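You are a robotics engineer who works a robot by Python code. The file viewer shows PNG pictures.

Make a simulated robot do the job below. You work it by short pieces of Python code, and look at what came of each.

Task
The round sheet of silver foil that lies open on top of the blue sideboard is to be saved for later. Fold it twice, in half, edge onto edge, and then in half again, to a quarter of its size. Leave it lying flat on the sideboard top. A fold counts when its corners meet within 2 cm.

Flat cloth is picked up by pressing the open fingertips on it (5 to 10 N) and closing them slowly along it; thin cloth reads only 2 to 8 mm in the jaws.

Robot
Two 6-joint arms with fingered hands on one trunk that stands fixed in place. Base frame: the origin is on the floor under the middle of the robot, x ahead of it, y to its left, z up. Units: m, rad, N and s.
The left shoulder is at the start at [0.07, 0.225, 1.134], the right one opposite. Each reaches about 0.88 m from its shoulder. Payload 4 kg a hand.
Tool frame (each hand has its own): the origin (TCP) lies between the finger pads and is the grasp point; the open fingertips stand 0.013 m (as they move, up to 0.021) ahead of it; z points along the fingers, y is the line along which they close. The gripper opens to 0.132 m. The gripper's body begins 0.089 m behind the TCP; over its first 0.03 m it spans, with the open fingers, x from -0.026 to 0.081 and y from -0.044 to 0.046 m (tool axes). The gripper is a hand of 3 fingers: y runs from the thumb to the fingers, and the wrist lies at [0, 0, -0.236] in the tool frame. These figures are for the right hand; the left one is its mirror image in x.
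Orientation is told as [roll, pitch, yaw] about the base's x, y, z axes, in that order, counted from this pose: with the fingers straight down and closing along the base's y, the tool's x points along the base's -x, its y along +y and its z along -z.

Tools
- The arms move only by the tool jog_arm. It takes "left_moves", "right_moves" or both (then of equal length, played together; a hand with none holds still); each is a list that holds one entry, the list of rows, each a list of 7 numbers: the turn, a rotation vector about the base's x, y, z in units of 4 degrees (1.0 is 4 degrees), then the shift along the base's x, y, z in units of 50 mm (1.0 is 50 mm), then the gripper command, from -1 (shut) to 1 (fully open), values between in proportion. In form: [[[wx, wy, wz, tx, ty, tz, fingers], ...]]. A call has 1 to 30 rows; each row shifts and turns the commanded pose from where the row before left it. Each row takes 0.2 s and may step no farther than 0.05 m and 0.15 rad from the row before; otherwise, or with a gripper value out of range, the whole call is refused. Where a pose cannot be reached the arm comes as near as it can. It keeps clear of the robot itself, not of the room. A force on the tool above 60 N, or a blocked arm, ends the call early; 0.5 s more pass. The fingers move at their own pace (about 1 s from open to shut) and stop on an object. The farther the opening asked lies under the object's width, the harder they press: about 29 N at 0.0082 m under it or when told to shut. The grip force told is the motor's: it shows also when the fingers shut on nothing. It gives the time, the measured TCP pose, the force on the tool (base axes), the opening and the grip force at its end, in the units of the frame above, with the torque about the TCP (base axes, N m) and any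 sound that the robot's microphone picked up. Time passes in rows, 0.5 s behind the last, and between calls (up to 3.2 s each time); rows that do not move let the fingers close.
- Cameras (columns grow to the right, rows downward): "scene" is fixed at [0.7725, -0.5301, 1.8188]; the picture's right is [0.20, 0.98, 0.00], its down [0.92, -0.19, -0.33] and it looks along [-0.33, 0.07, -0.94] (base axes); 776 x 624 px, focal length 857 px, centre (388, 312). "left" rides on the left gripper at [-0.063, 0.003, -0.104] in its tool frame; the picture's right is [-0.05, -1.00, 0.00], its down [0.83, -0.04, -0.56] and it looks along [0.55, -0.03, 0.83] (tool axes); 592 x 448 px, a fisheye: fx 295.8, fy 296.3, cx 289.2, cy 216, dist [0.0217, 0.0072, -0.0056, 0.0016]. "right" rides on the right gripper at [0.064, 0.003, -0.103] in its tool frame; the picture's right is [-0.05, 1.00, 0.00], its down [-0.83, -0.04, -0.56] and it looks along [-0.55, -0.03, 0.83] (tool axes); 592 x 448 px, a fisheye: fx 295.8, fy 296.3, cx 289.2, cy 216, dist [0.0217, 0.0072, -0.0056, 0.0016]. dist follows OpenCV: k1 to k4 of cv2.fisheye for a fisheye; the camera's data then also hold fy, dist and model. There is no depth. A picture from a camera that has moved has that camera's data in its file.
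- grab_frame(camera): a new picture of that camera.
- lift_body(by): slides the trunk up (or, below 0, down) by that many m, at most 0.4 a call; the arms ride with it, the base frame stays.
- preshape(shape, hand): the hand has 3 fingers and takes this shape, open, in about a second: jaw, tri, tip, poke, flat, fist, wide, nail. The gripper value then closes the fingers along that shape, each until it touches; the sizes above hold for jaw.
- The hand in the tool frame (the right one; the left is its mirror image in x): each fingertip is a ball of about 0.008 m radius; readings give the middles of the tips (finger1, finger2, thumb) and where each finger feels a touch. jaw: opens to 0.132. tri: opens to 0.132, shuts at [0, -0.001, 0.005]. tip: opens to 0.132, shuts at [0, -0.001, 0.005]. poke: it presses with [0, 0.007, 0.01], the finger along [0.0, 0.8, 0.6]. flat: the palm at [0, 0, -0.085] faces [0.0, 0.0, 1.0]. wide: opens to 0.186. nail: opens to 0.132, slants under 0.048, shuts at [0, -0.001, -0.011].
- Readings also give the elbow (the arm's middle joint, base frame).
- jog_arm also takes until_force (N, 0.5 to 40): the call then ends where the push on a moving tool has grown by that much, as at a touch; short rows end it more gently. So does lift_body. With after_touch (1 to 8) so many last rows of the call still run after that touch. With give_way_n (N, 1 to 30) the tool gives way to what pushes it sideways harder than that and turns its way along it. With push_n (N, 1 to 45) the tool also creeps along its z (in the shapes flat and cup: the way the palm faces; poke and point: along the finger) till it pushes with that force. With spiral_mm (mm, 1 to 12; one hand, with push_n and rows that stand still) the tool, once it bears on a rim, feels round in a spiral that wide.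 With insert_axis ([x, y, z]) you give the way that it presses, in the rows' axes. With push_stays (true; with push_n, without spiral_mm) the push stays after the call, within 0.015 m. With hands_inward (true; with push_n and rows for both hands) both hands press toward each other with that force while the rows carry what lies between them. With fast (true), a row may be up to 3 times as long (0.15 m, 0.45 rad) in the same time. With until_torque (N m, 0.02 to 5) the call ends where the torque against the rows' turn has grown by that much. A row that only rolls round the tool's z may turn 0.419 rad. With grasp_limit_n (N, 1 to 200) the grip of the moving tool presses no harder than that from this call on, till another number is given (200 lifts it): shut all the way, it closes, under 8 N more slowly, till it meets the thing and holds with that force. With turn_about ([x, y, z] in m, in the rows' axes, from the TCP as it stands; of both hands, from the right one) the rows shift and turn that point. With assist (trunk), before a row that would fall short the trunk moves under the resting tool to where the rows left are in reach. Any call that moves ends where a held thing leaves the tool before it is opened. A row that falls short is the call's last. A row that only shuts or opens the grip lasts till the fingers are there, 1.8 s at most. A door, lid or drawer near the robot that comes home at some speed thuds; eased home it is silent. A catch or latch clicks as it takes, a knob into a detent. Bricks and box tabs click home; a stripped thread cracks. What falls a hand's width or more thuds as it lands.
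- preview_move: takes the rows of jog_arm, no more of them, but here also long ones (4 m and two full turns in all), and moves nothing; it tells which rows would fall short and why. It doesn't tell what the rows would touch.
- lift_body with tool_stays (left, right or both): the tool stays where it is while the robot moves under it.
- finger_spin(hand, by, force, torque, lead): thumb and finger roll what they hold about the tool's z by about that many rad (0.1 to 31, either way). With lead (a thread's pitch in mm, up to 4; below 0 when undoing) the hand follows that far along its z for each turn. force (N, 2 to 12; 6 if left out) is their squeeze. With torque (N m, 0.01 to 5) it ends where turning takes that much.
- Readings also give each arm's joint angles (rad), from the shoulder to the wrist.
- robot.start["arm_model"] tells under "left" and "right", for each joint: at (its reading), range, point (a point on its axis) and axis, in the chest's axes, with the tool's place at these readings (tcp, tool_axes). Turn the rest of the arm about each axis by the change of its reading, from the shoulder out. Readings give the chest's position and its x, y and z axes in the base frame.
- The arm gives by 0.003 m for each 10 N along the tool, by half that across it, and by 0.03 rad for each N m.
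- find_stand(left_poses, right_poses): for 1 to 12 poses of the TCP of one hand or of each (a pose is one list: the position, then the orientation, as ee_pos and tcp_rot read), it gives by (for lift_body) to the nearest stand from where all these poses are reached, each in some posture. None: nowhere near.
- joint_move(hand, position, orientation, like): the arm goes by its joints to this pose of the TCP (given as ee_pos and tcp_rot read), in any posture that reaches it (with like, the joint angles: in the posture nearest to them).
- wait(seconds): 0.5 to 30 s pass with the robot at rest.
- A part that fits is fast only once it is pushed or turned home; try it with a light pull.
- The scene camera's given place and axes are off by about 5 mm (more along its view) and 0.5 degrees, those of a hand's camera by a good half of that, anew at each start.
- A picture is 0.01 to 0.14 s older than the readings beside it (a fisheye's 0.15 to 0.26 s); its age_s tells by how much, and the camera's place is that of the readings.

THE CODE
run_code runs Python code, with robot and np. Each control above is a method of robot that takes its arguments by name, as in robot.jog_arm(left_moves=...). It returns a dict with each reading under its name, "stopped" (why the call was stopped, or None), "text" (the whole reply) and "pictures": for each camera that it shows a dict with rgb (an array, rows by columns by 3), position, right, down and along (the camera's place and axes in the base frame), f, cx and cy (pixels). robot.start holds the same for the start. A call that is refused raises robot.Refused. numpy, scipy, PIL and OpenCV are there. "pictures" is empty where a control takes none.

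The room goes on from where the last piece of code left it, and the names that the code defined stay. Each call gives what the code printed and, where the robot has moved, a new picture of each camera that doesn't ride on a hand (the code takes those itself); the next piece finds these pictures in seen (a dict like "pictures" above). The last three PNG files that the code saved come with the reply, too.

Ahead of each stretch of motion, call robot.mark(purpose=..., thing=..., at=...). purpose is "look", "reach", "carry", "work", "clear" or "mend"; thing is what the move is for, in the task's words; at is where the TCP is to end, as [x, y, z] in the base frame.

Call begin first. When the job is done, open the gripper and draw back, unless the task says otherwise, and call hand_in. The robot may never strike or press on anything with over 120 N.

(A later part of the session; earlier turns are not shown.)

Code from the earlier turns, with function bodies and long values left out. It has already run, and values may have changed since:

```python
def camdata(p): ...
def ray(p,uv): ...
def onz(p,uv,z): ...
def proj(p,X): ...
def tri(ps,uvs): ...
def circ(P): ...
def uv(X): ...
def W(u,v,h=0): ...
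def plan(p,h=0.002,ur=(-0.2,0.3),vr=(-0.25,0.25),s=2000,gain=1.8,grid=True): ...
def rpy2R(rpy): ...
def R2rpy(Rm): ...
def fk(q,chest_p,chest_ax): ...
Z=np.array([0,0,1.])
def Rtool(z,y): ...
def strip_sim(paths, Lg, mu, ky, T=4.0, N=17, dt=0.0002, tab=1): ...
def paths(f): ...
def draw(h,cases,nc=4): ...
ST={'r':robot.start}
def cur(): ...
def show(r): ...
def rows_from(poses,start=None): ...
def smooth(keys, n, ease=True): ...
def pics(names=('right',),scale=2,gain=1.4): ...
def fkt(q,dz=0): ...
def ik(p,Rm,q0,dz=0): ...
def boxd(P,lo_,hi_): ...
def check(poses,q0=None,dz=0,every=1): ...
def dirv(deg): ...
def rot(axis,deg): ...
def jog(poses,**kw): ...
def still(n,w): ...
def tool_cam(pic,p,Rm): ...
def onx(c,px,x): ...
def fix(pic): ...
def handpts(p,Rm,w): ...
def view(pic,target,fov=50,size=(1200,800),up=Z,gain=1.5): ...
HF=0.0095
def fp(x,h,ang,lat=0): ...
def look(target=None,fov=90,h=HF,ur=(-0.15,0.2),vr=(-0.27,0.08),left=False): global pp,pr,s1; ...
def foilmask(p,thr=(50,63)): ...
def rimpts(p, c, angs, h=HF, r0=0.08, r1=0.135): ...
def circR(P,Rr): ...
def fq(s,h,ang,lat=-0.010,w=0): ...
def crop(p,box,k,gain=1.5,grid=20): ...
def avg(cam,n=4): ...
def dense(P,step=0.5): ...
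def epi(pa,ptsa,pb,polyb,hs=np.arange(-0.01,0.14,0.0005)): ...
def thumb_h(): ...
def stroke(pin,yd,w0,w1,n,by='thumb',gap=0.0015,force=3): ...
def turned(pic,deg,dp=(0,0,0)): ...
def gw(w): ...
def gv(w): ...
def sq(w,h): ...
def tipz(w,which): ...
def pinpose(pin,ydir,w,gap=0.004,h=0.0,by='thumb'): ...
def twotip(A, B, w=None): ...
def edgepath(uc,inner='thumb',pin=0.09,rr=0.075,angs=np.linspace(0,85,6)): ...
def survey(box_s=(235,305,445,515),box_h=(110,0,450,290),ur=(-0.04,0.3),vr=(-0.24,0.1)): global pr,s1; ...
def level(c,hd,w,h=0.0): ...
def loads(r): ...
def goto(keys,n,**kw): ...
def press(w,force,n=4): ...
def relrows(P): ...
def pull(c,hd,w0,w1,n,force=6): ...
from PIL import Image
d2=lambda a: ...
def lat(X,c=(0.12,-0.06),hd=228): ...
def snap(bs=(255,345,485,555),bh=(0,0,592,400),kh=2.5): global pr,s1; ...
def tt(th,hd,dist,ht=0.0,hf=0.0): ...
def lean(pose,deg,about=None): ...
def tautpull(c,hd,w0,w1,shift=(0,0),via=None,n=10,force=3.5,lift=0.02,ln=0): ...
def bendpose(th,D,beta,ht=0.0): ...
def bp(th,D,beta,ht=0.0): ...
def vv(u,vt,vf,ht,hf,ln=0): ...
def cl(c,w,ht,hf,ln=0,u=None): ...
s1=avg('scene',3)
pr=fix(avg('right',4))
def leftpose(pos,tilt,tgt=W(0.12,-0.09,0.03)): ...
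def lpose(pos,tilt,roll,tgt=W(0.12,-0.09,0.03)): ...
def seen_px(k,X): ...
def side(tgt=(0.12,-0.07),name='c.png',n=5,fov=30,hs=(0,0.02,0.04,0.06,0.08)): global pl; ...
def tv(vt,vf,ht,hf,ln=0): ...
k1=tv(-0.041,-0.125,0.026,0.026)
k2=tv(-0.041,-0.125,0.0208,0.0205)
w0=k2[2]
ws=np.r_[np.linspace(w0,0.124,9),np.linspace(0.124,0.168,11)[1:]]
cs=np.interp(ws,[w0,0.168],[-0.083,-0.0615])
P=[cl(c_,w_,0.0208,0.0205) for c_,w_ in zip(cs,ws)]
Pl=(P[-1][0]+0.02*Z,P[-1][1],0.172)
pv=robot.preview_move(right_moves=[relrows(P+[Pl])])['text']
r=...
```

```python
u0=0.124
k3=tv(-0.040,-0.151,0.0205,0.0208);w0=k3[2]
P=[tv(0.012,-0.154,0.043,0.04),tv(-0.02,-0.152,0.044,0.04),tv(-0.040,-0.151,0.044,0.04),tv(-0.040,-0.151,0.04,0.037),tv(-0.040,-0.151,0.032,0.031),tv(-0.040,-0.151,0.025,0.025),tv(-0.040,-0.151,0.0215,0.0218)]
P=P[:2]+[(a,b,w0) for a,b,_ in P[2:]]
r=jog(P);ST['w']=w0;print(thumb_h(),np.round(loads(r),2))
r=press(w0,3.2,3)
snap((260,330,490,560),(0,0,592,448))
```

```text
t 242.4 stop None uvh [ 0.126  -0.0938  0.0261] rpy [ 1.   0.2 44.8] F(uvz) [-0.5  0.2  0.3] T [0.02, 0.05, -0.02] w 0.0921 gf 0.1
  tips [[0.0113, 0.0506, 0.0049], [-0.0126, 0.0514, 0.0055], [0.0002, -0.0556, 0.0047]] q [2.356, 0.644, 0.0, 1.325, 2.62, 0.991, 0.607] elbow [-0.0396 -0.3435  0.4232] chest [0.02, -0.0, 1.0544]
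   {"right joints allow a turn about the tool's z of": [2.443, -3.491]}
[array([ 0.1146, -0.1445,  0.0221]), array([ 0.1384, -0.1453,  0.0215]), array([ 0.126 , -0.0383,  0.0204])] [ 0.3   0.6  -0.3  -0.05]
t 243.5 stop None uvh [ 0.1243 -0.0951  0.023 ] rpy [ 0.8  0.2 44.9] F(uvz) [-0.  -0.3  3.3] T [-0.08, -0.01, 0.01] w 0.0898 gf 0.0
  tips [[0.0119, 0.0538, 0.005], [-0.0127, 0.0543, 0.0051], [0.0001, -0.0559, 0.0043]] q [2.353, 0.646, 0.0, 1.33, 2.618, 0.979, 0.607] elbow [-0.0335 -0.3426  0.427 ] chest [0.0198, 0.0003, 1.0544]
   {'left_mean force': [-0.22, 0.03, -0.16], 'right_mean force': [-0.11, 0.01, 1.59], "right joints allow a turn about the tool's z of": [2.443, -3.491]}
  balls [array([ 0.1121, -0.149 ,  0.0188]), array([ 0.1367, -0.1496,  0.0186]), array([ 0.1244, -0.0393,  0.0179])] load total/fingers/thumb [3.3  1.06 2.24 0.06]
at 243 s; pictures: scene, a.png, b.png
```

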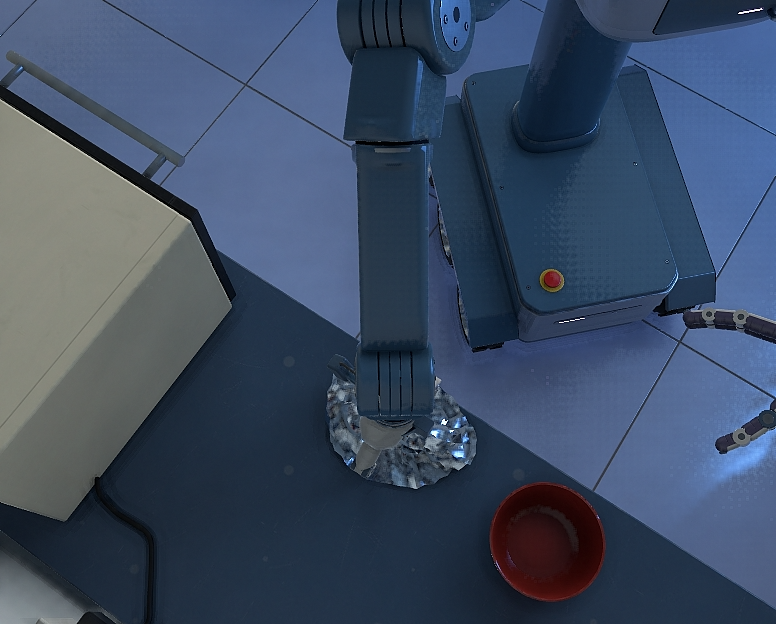

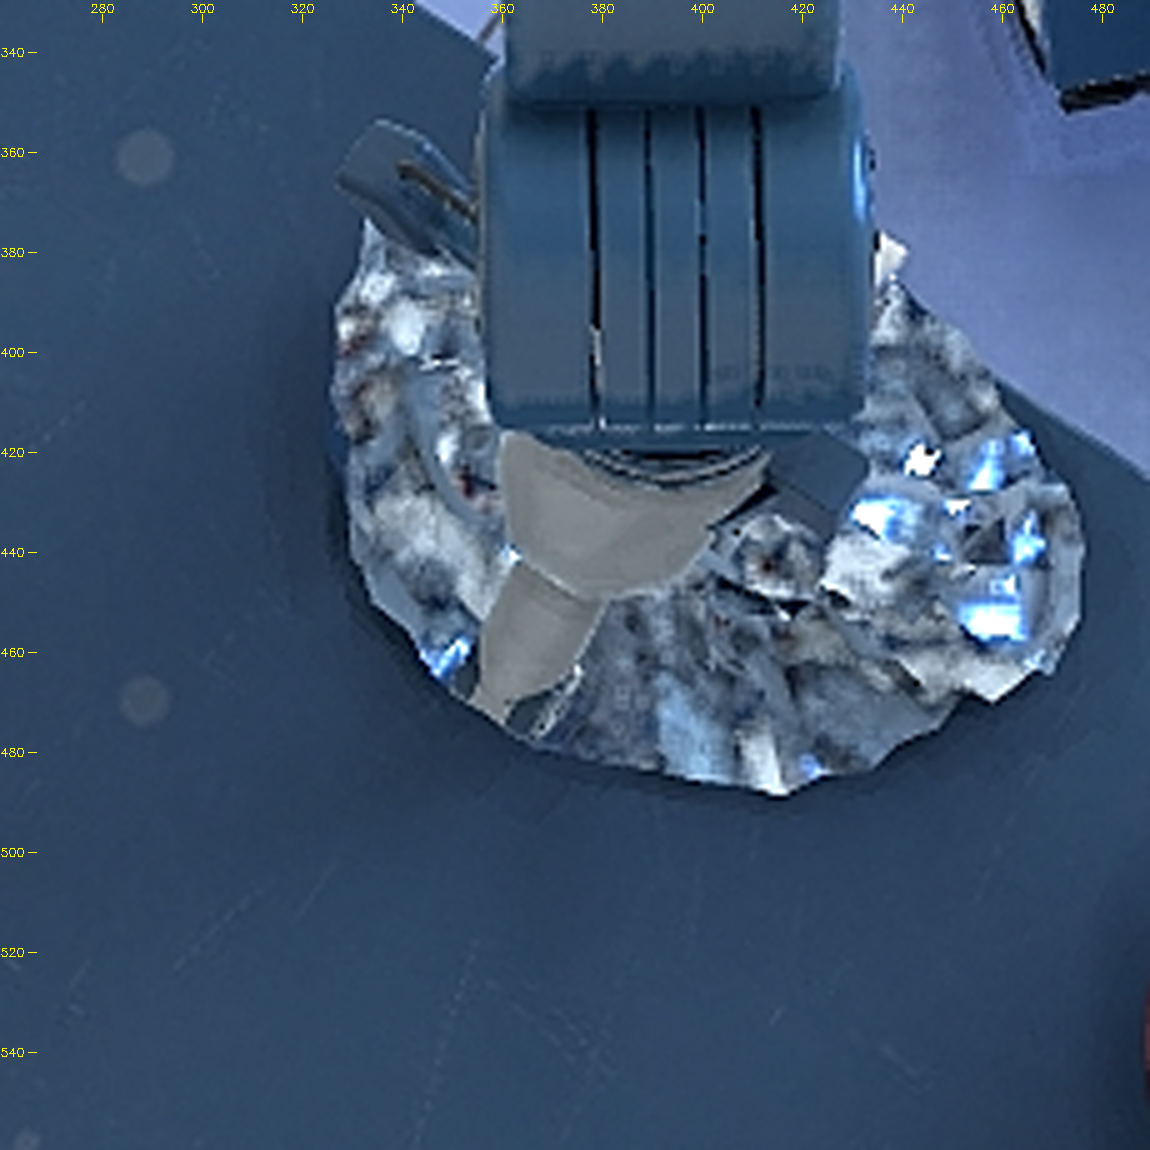

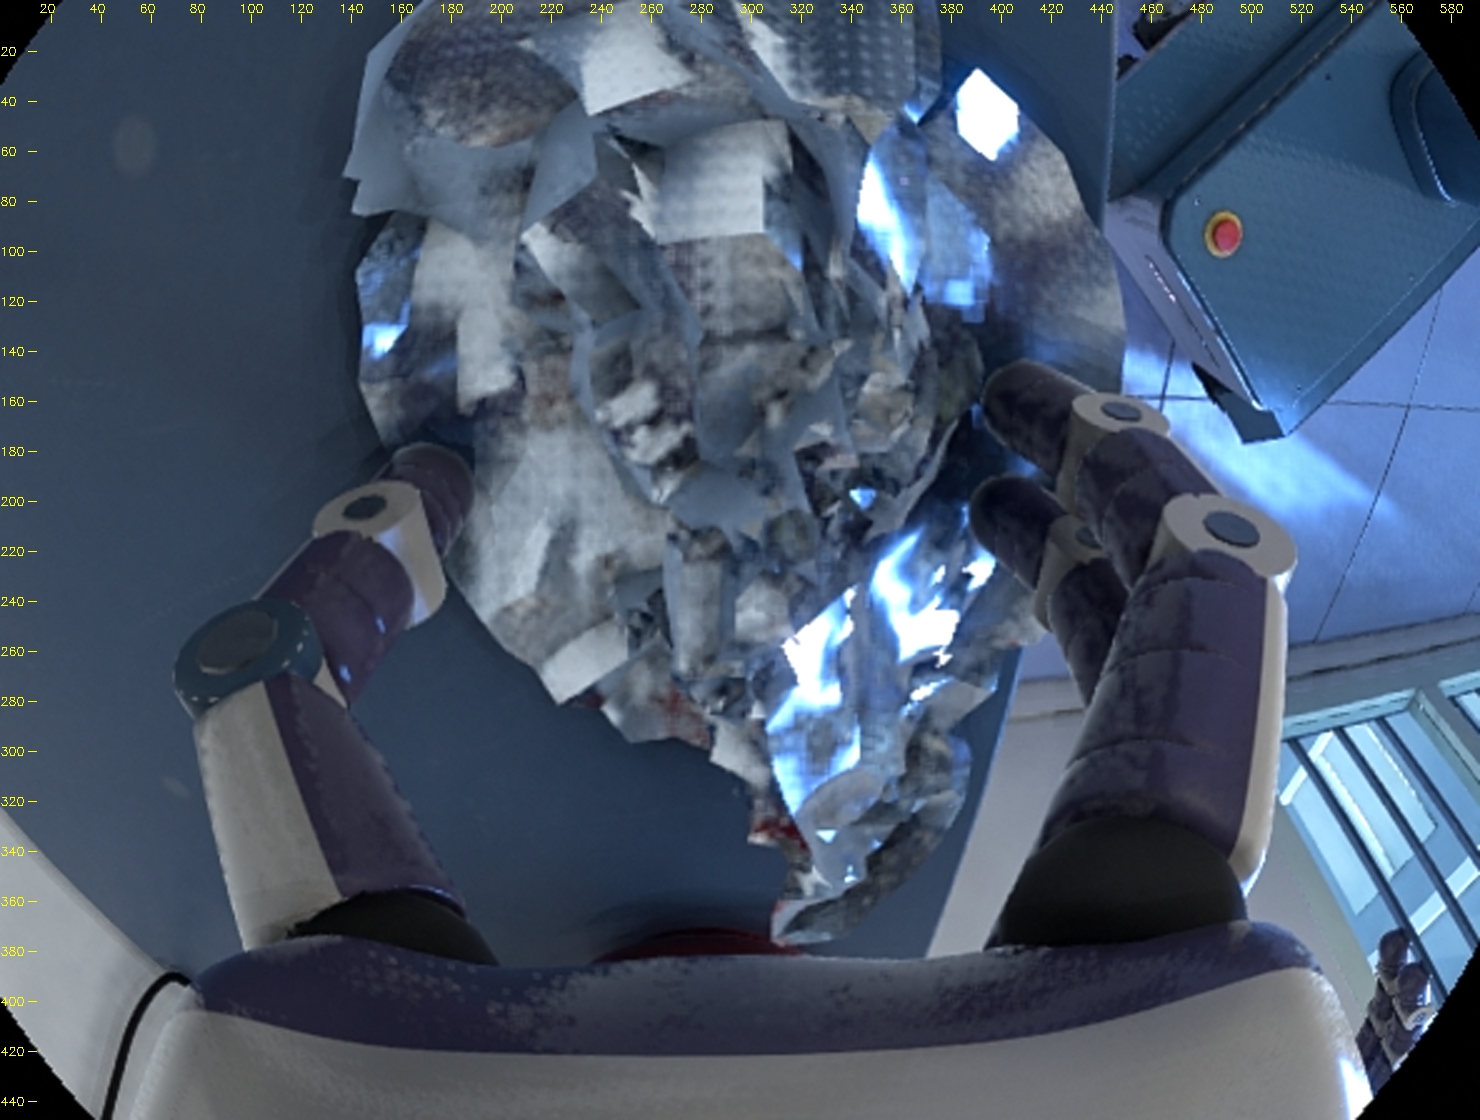

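```python
ws=np.r_[np.linspace(w0,0.124,7),np.linspace(0.124,0.166,11)[1:]]
cs=np.interp(ws,[w0,0.166],[-0.0951,-0.0605])
P=[cl(c_,w_,0.0205,0.0205) for c_,w_ in zip(cs,ws)]
Pl=(P[-1][0]+0.02*Z,P[-1][1],0.17)
pv=robot.preview_move(right_moves=[relrows(P+[Pl])])['text'];print(pv)
if pv.startswith('every'):
    r=robot.jog_arm(right_moves=[relrows(P+[Pl])],push_n=4.0);show(r);ST['w']=0.17;print(thumb_h())
snap((260,330,490,560),(0,0,592,448));side((0.12,-0.06))
```

```text
every row is in reach
right fingertips at the last pose, as now bent (base frame): [[0.54, -0.475, 0.818], [0.557, -0.458, 0.818], [0.626, -0.545, 0.818]]
t 247.4 stop None uvh [ 0.1243 -0.0605  0.0297] rpy [ 0.6  0.1 44.8] F(uvz) [1.1 0.2 0.4] T [-0.01, -0.02, 0.01] w 0.1712 gf 0.0
  tips [[0.0128, 0.093, -0.007], [-0.0119, 0.0922, -0.0071], [-0.0008, -0.0942, -0.0081]] q [2.255, 0.618, 0.0, 1.129, 2.723, 1.063, 0.497] elbow [-0.0223 -0.3332  0.4073] chest [0.0199, 0.0002, 1.0544]
   {"right joints allow a turn about the tool's z of": [2.443, -3.316]}
[array([ 0.1112, -0.1534,  0.0377]), array([ 0.136 , -0.1527,  0.0378]), array([0.1254, 0.0338, 0.0368])]
at 247 s; pictures: scene, a.png, b.png, c.png
```

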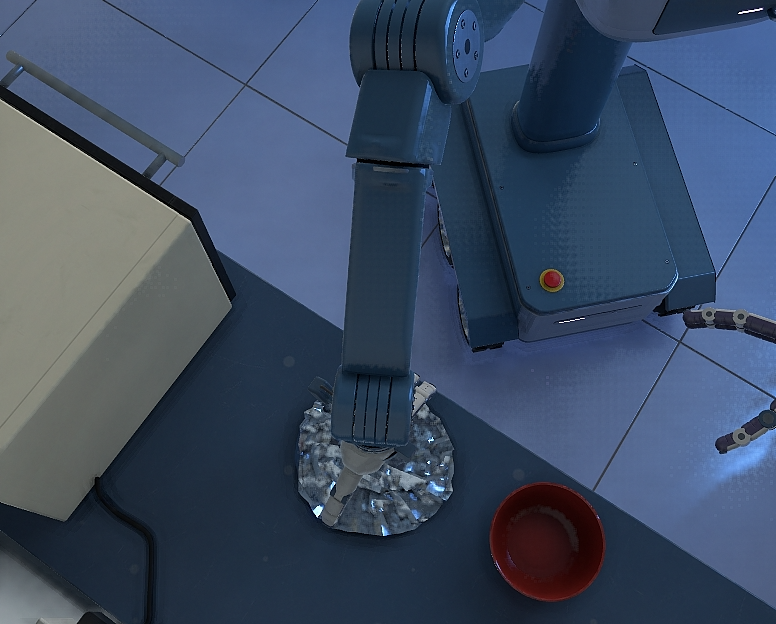

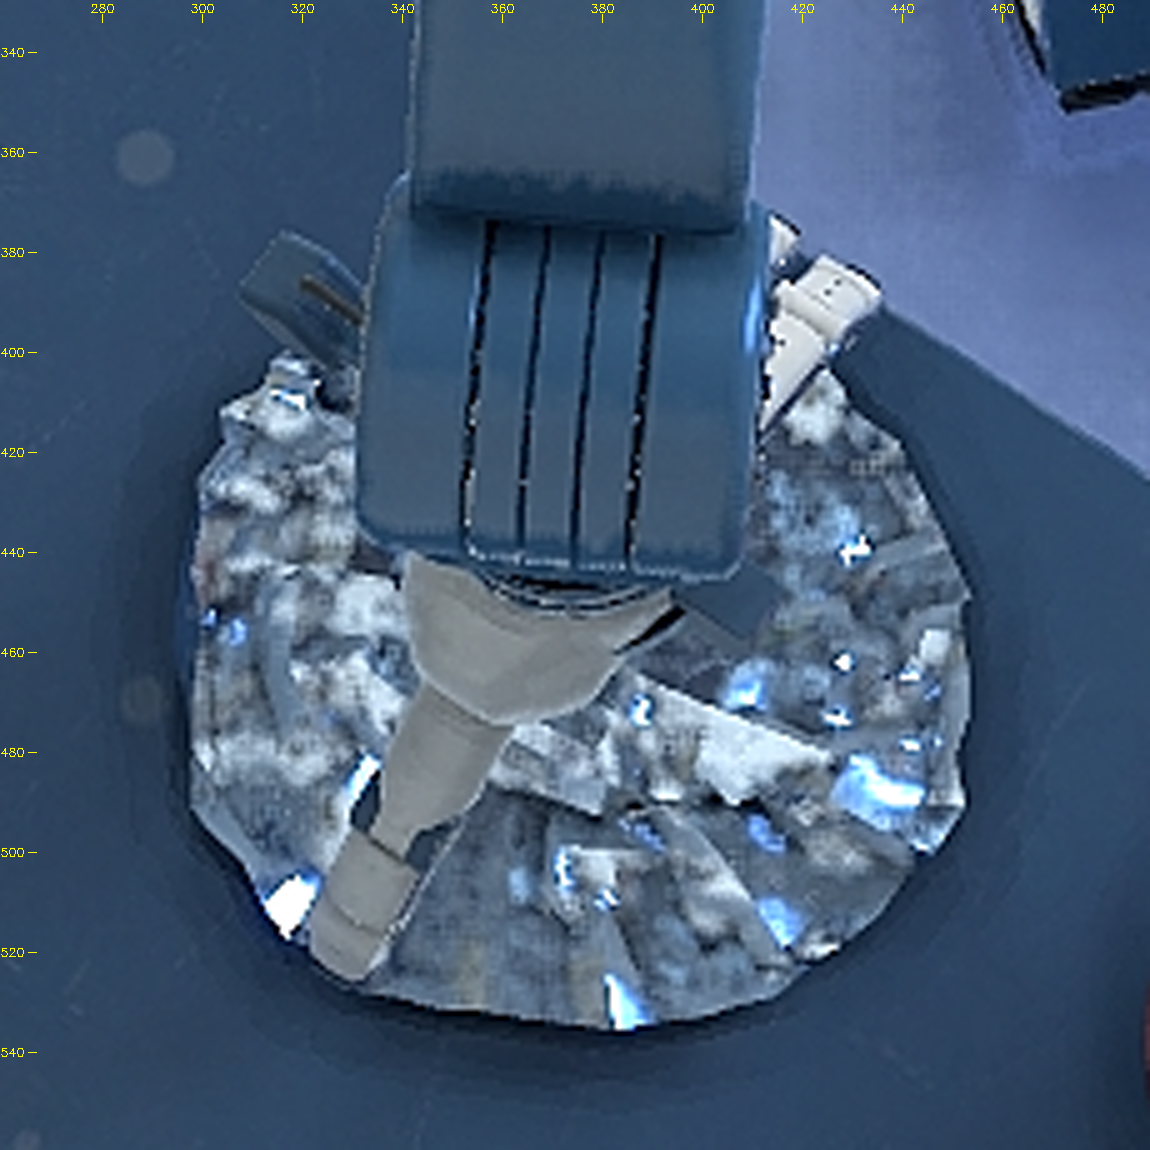

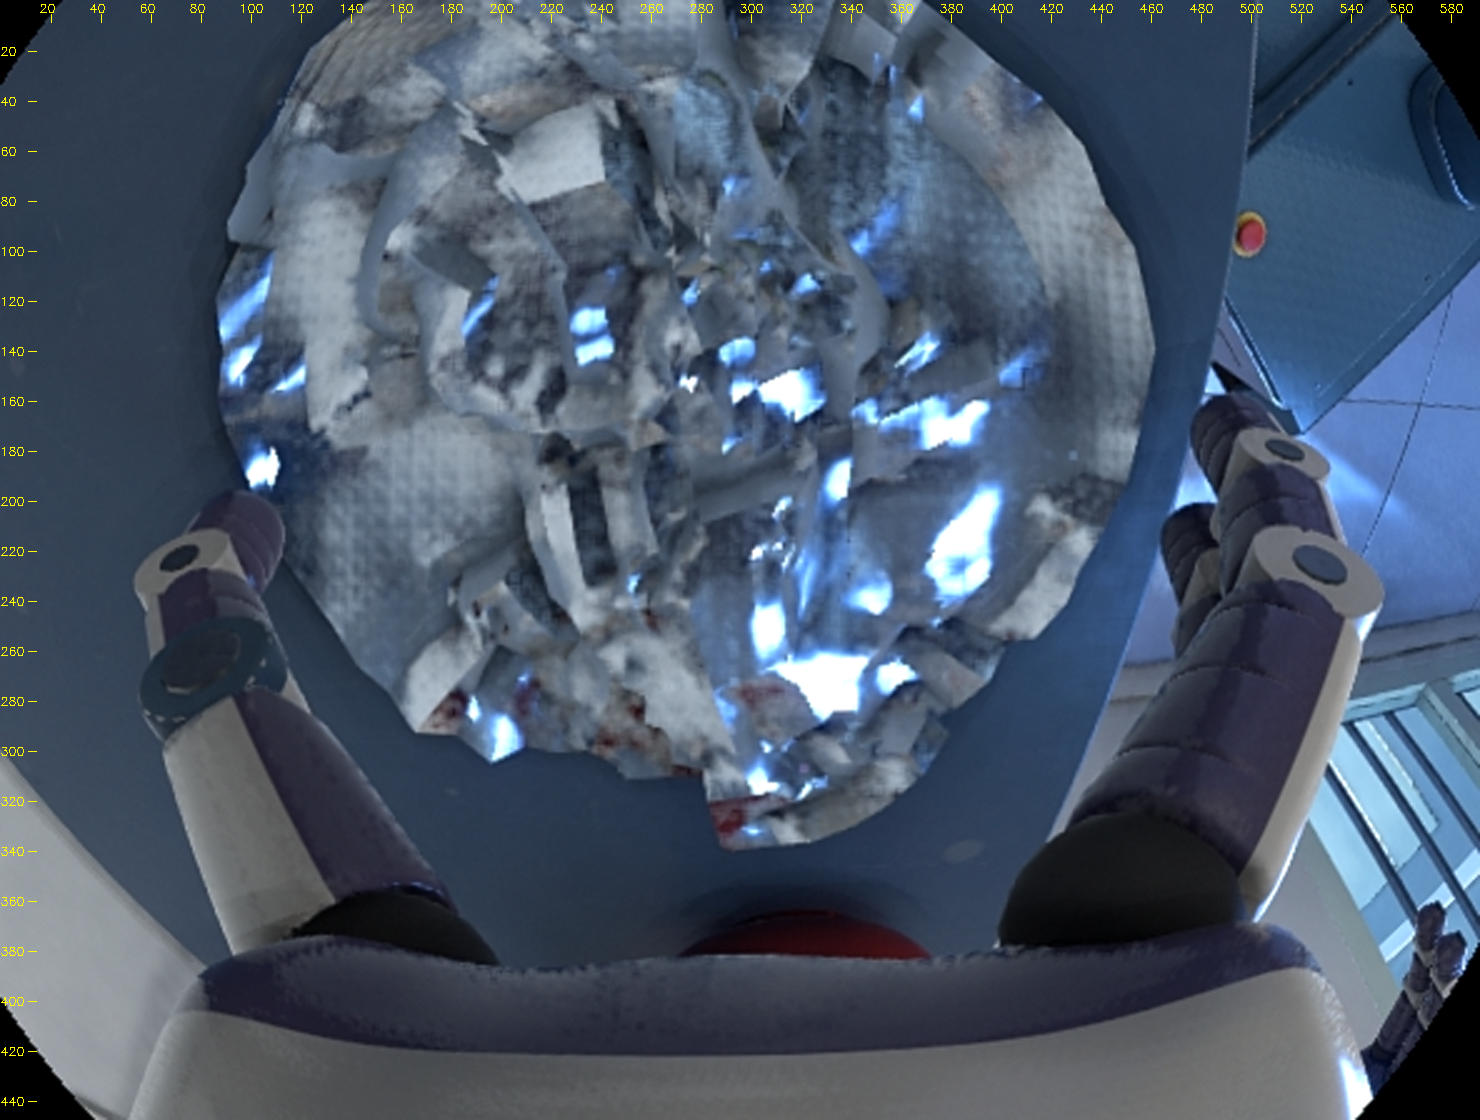

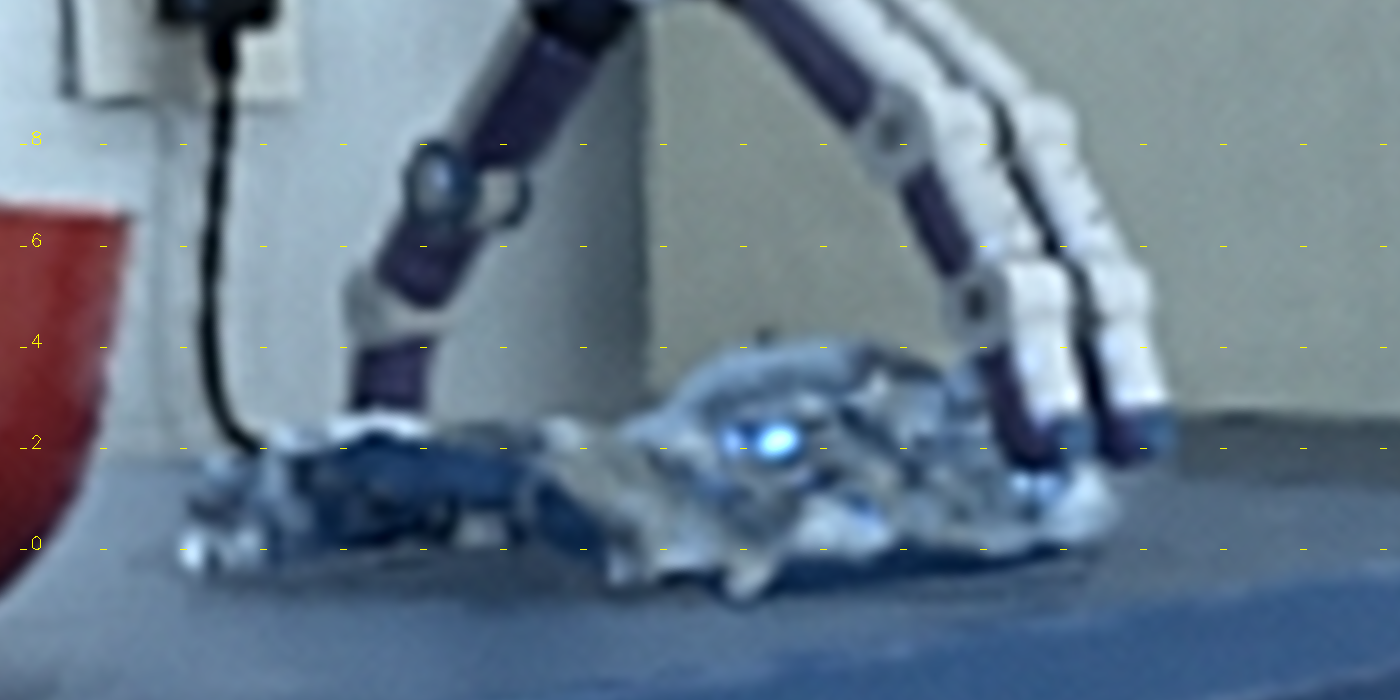

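```python
u0=0.106
k3=tv(0.016,-0.119,0.0205,0.0205);w0=k3[2]
def tvu(u,*a): return vv(u,*a)
P=[tvu(0.12,0.028,-0.145,0.047,0.047),tvu(0.112,0.019,-0.129,0.05,0.05),tv(0.016,-0.119,0.05,0.05),tv(0.016,-0.119,0.043,0.043),tv(0.016,-0.119,0.034,0.034),tv(0.016,-0.119,0.026,0.026),tv(0.016,-0.119,0.0217,0.0213)]
P=P[:2]+[(a,b,w0) for a,b,_ in P[2:]]
pv=robot.preview_move(right_moves=[rows_from(P)])['text'];print(pv)
if pv.startswith('every'):
    r=jog(P);ST['w']=w0;print(thumb_h(),np.round(loads(r),2))
    r=press(w0,4.5,3)
    snap((260,330,490,560),(0,0,592,448))
```

```text
every row is in reach
right fingertips at the last pose, as now bent (base frame): [[0.506, -0.467, 0.825], [0.524, -0.45, 0.825], [0.646, -0.591, 0.826]]
t 249.3 stop None uvh [ 0.1083 -0.0521  0.027 ] rpy [ 0.6  0.2 44.8] F(uvz) [-0.2  0.4  0. ] T [0.0, -0.02, 0.02] w 0.1151 gf 0.0
  tips [[0.0119, 0.0596, 0.0068], [-0.0121, 0.0598, 0.0072], [0.0, -0.0613, 0.0061]] q [2.246, 0.653, 0.0, 1.1, 2.709, 1.073, 0.466] elbow [-0.0269 -0.3326  0.3998] chest [0.0203, -0.0006, 1.0548]
   {"right joints allow a turn about the tool's z of": [2.443, -3.316]}
[array([ 0.0962, -0.1118,  0.0209]), array([ 0.1202, -0.112 ,  0.0204]), array([0.1085, 0.0091, 0.0202])] [ 0.   -0.11  0.11  0.01]
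t 250.1 stop None uvh [ 0.1063 -0.0518  0.0231] rpy [ 0.6  0.1 44.8] F(uvz) [0.1 1.  2. ] T [-0.05, -0.04, 0.0] w 0.116 gf 0.1
  tips [[0.0117, 0.0664, 0.0061], [-0.0118, 0.0659, 0.0061], [0.0002, -0.0685, 0.0037]] q [2.239, 0.656, 0.0, 1.103, 2.709, 1.063, 0.464] elbow [-0.0265 -0.3272  0.3998] chest [0.0203, -0.0006, 1.0548]
   {'left_mean force': [-0.04, -0.26, -0.11], 'right_mean force': [0.36, -0.11, 0.21], "right joints allow a turn about the tool's z of": [2.443, -3.316]}
  balls [array([ 0.0944, -0.1182,  0.0177]), array([ 0.1179, -0.1178,  0.0177]), array([0.1063, 0.0167, 0.0186])] load total/fingers/thumb [2.   0.52 1.48 0.06]
at 250 s; pictures: scene, a.png, b.png
```

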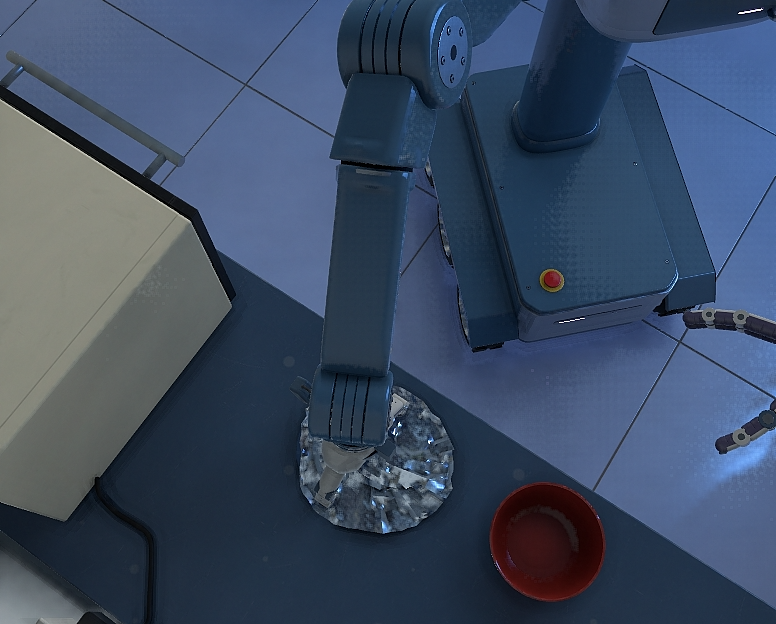

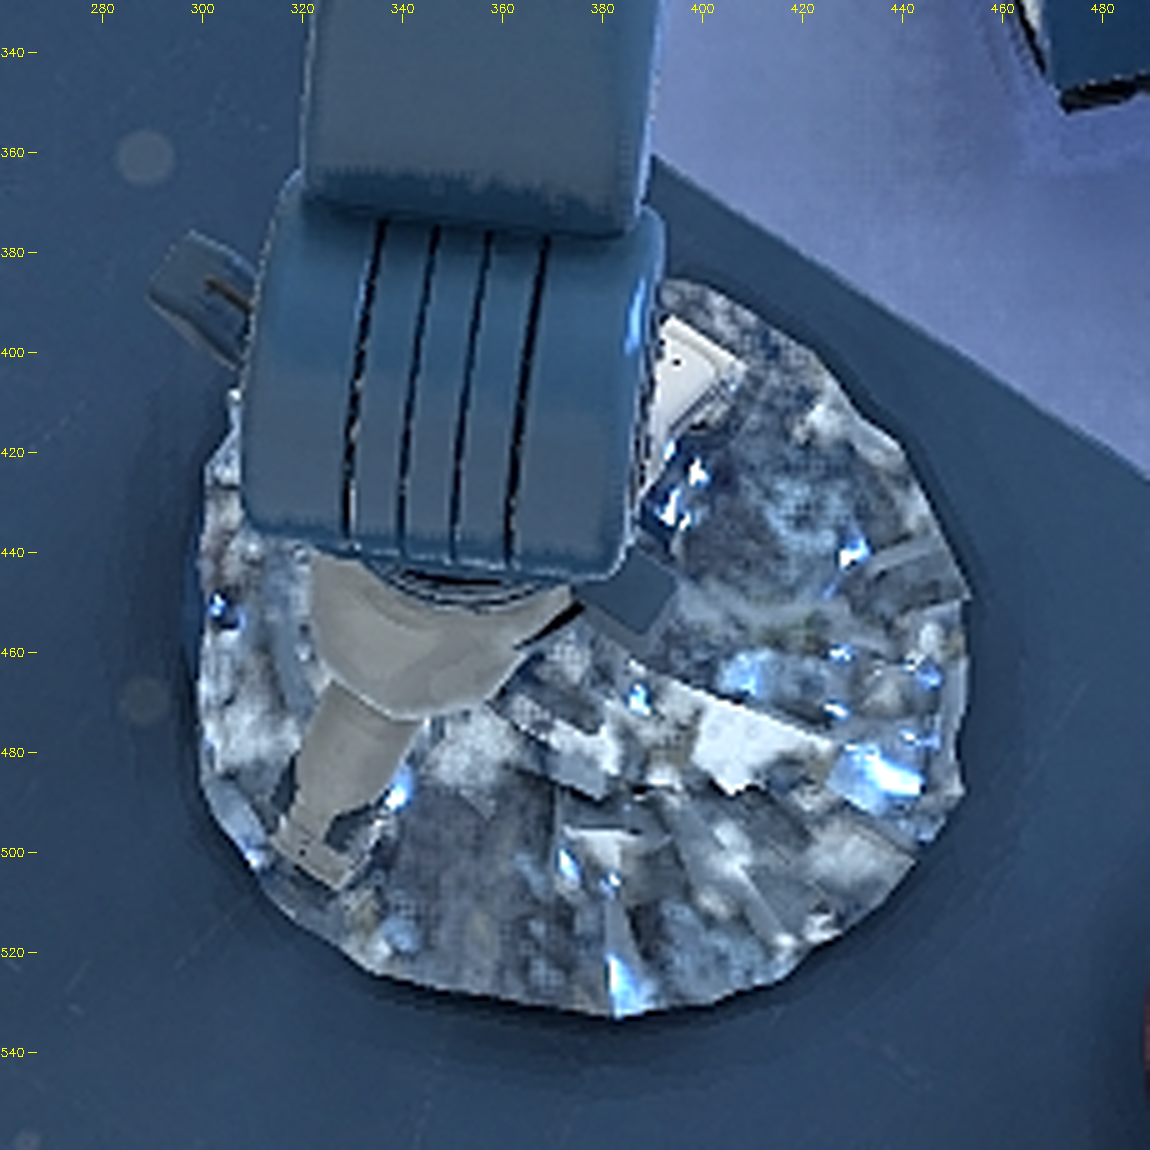

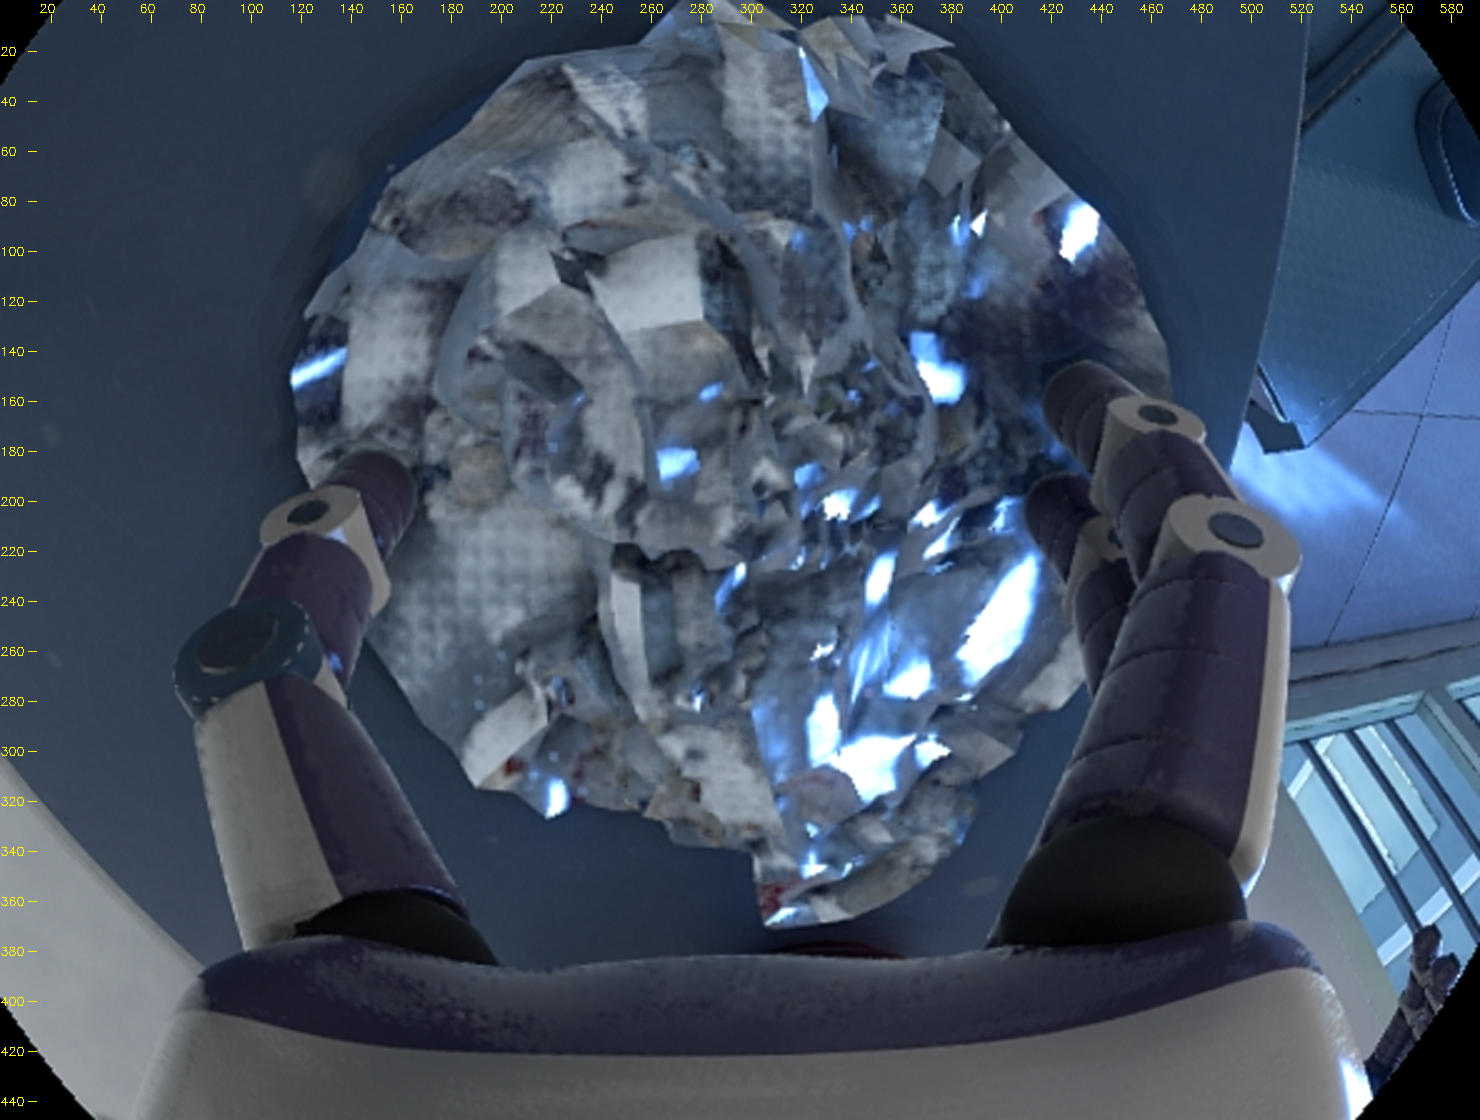

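```python
ws=np.linspace(w0,0.163,12)
cs=np.interp(ws,[w0,0.163],[-0.0518,-0.066])
P=[cl(c_,w_,0.0205,0.0205-(0.0004 if i else 0)) for i,(c_,w_) in enumerate(zip(cs,ws))]
Pl=(P[-1][0]+0.02*Z,P[-1][1],0.167)
pv=robot.preview_move(right_moves=[relrows(P+[Pl])])['text'];print(pv)
if pv.startswith('every'):
    r=robot.jog_arm(right_moves=[still(1,w0)+relrows(P+[Pl])],push_n=5.3);show(r);ST['w']=0.167;print(thumb_h())
snap((260,330,490,560),(0,0,592,448));side((0.12,-0.06))
```

```text
every row is in reach
right fingertips at the last pose, as now bent (base frame): [[0.515, -0.475, 0.817], [0.532, -0.458, 0.817], [0.618, -0.562, 0.818]]
t 253.5 stop None uvh [ 0.1058 -0.0664  0.0288] rpy [ 0.6  0.1 44.7] F(uvz) [-1.1  0.4  0.3] T [0.02, 0.01, -0.03] w 0.1684 gf 0.0
  tips [[0.0122, 0.0921, -0.0058], [-0.0124, 0.0914, -0.0064], [-0.0001, -0.0925, -0.0071]] q [2.304, 0.67, 0.0, 1.192, 2.655, 1.044, 0.517] elbow [-0.0398 -0.3351  0.4102] chest [0.02, -0.0005, 1.0548]
   {"right joints allow a turn about the tool's z of": [2.443, -3.491]}
[array([ 0.0934, -0.1584,  0.0356]), array([ 0.118 , -0.1577,  0.0362]), array([0.1062, 0.0262, 0.0349])]
at 253 s; pictures: scene, a.png, b.png, c.png
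```

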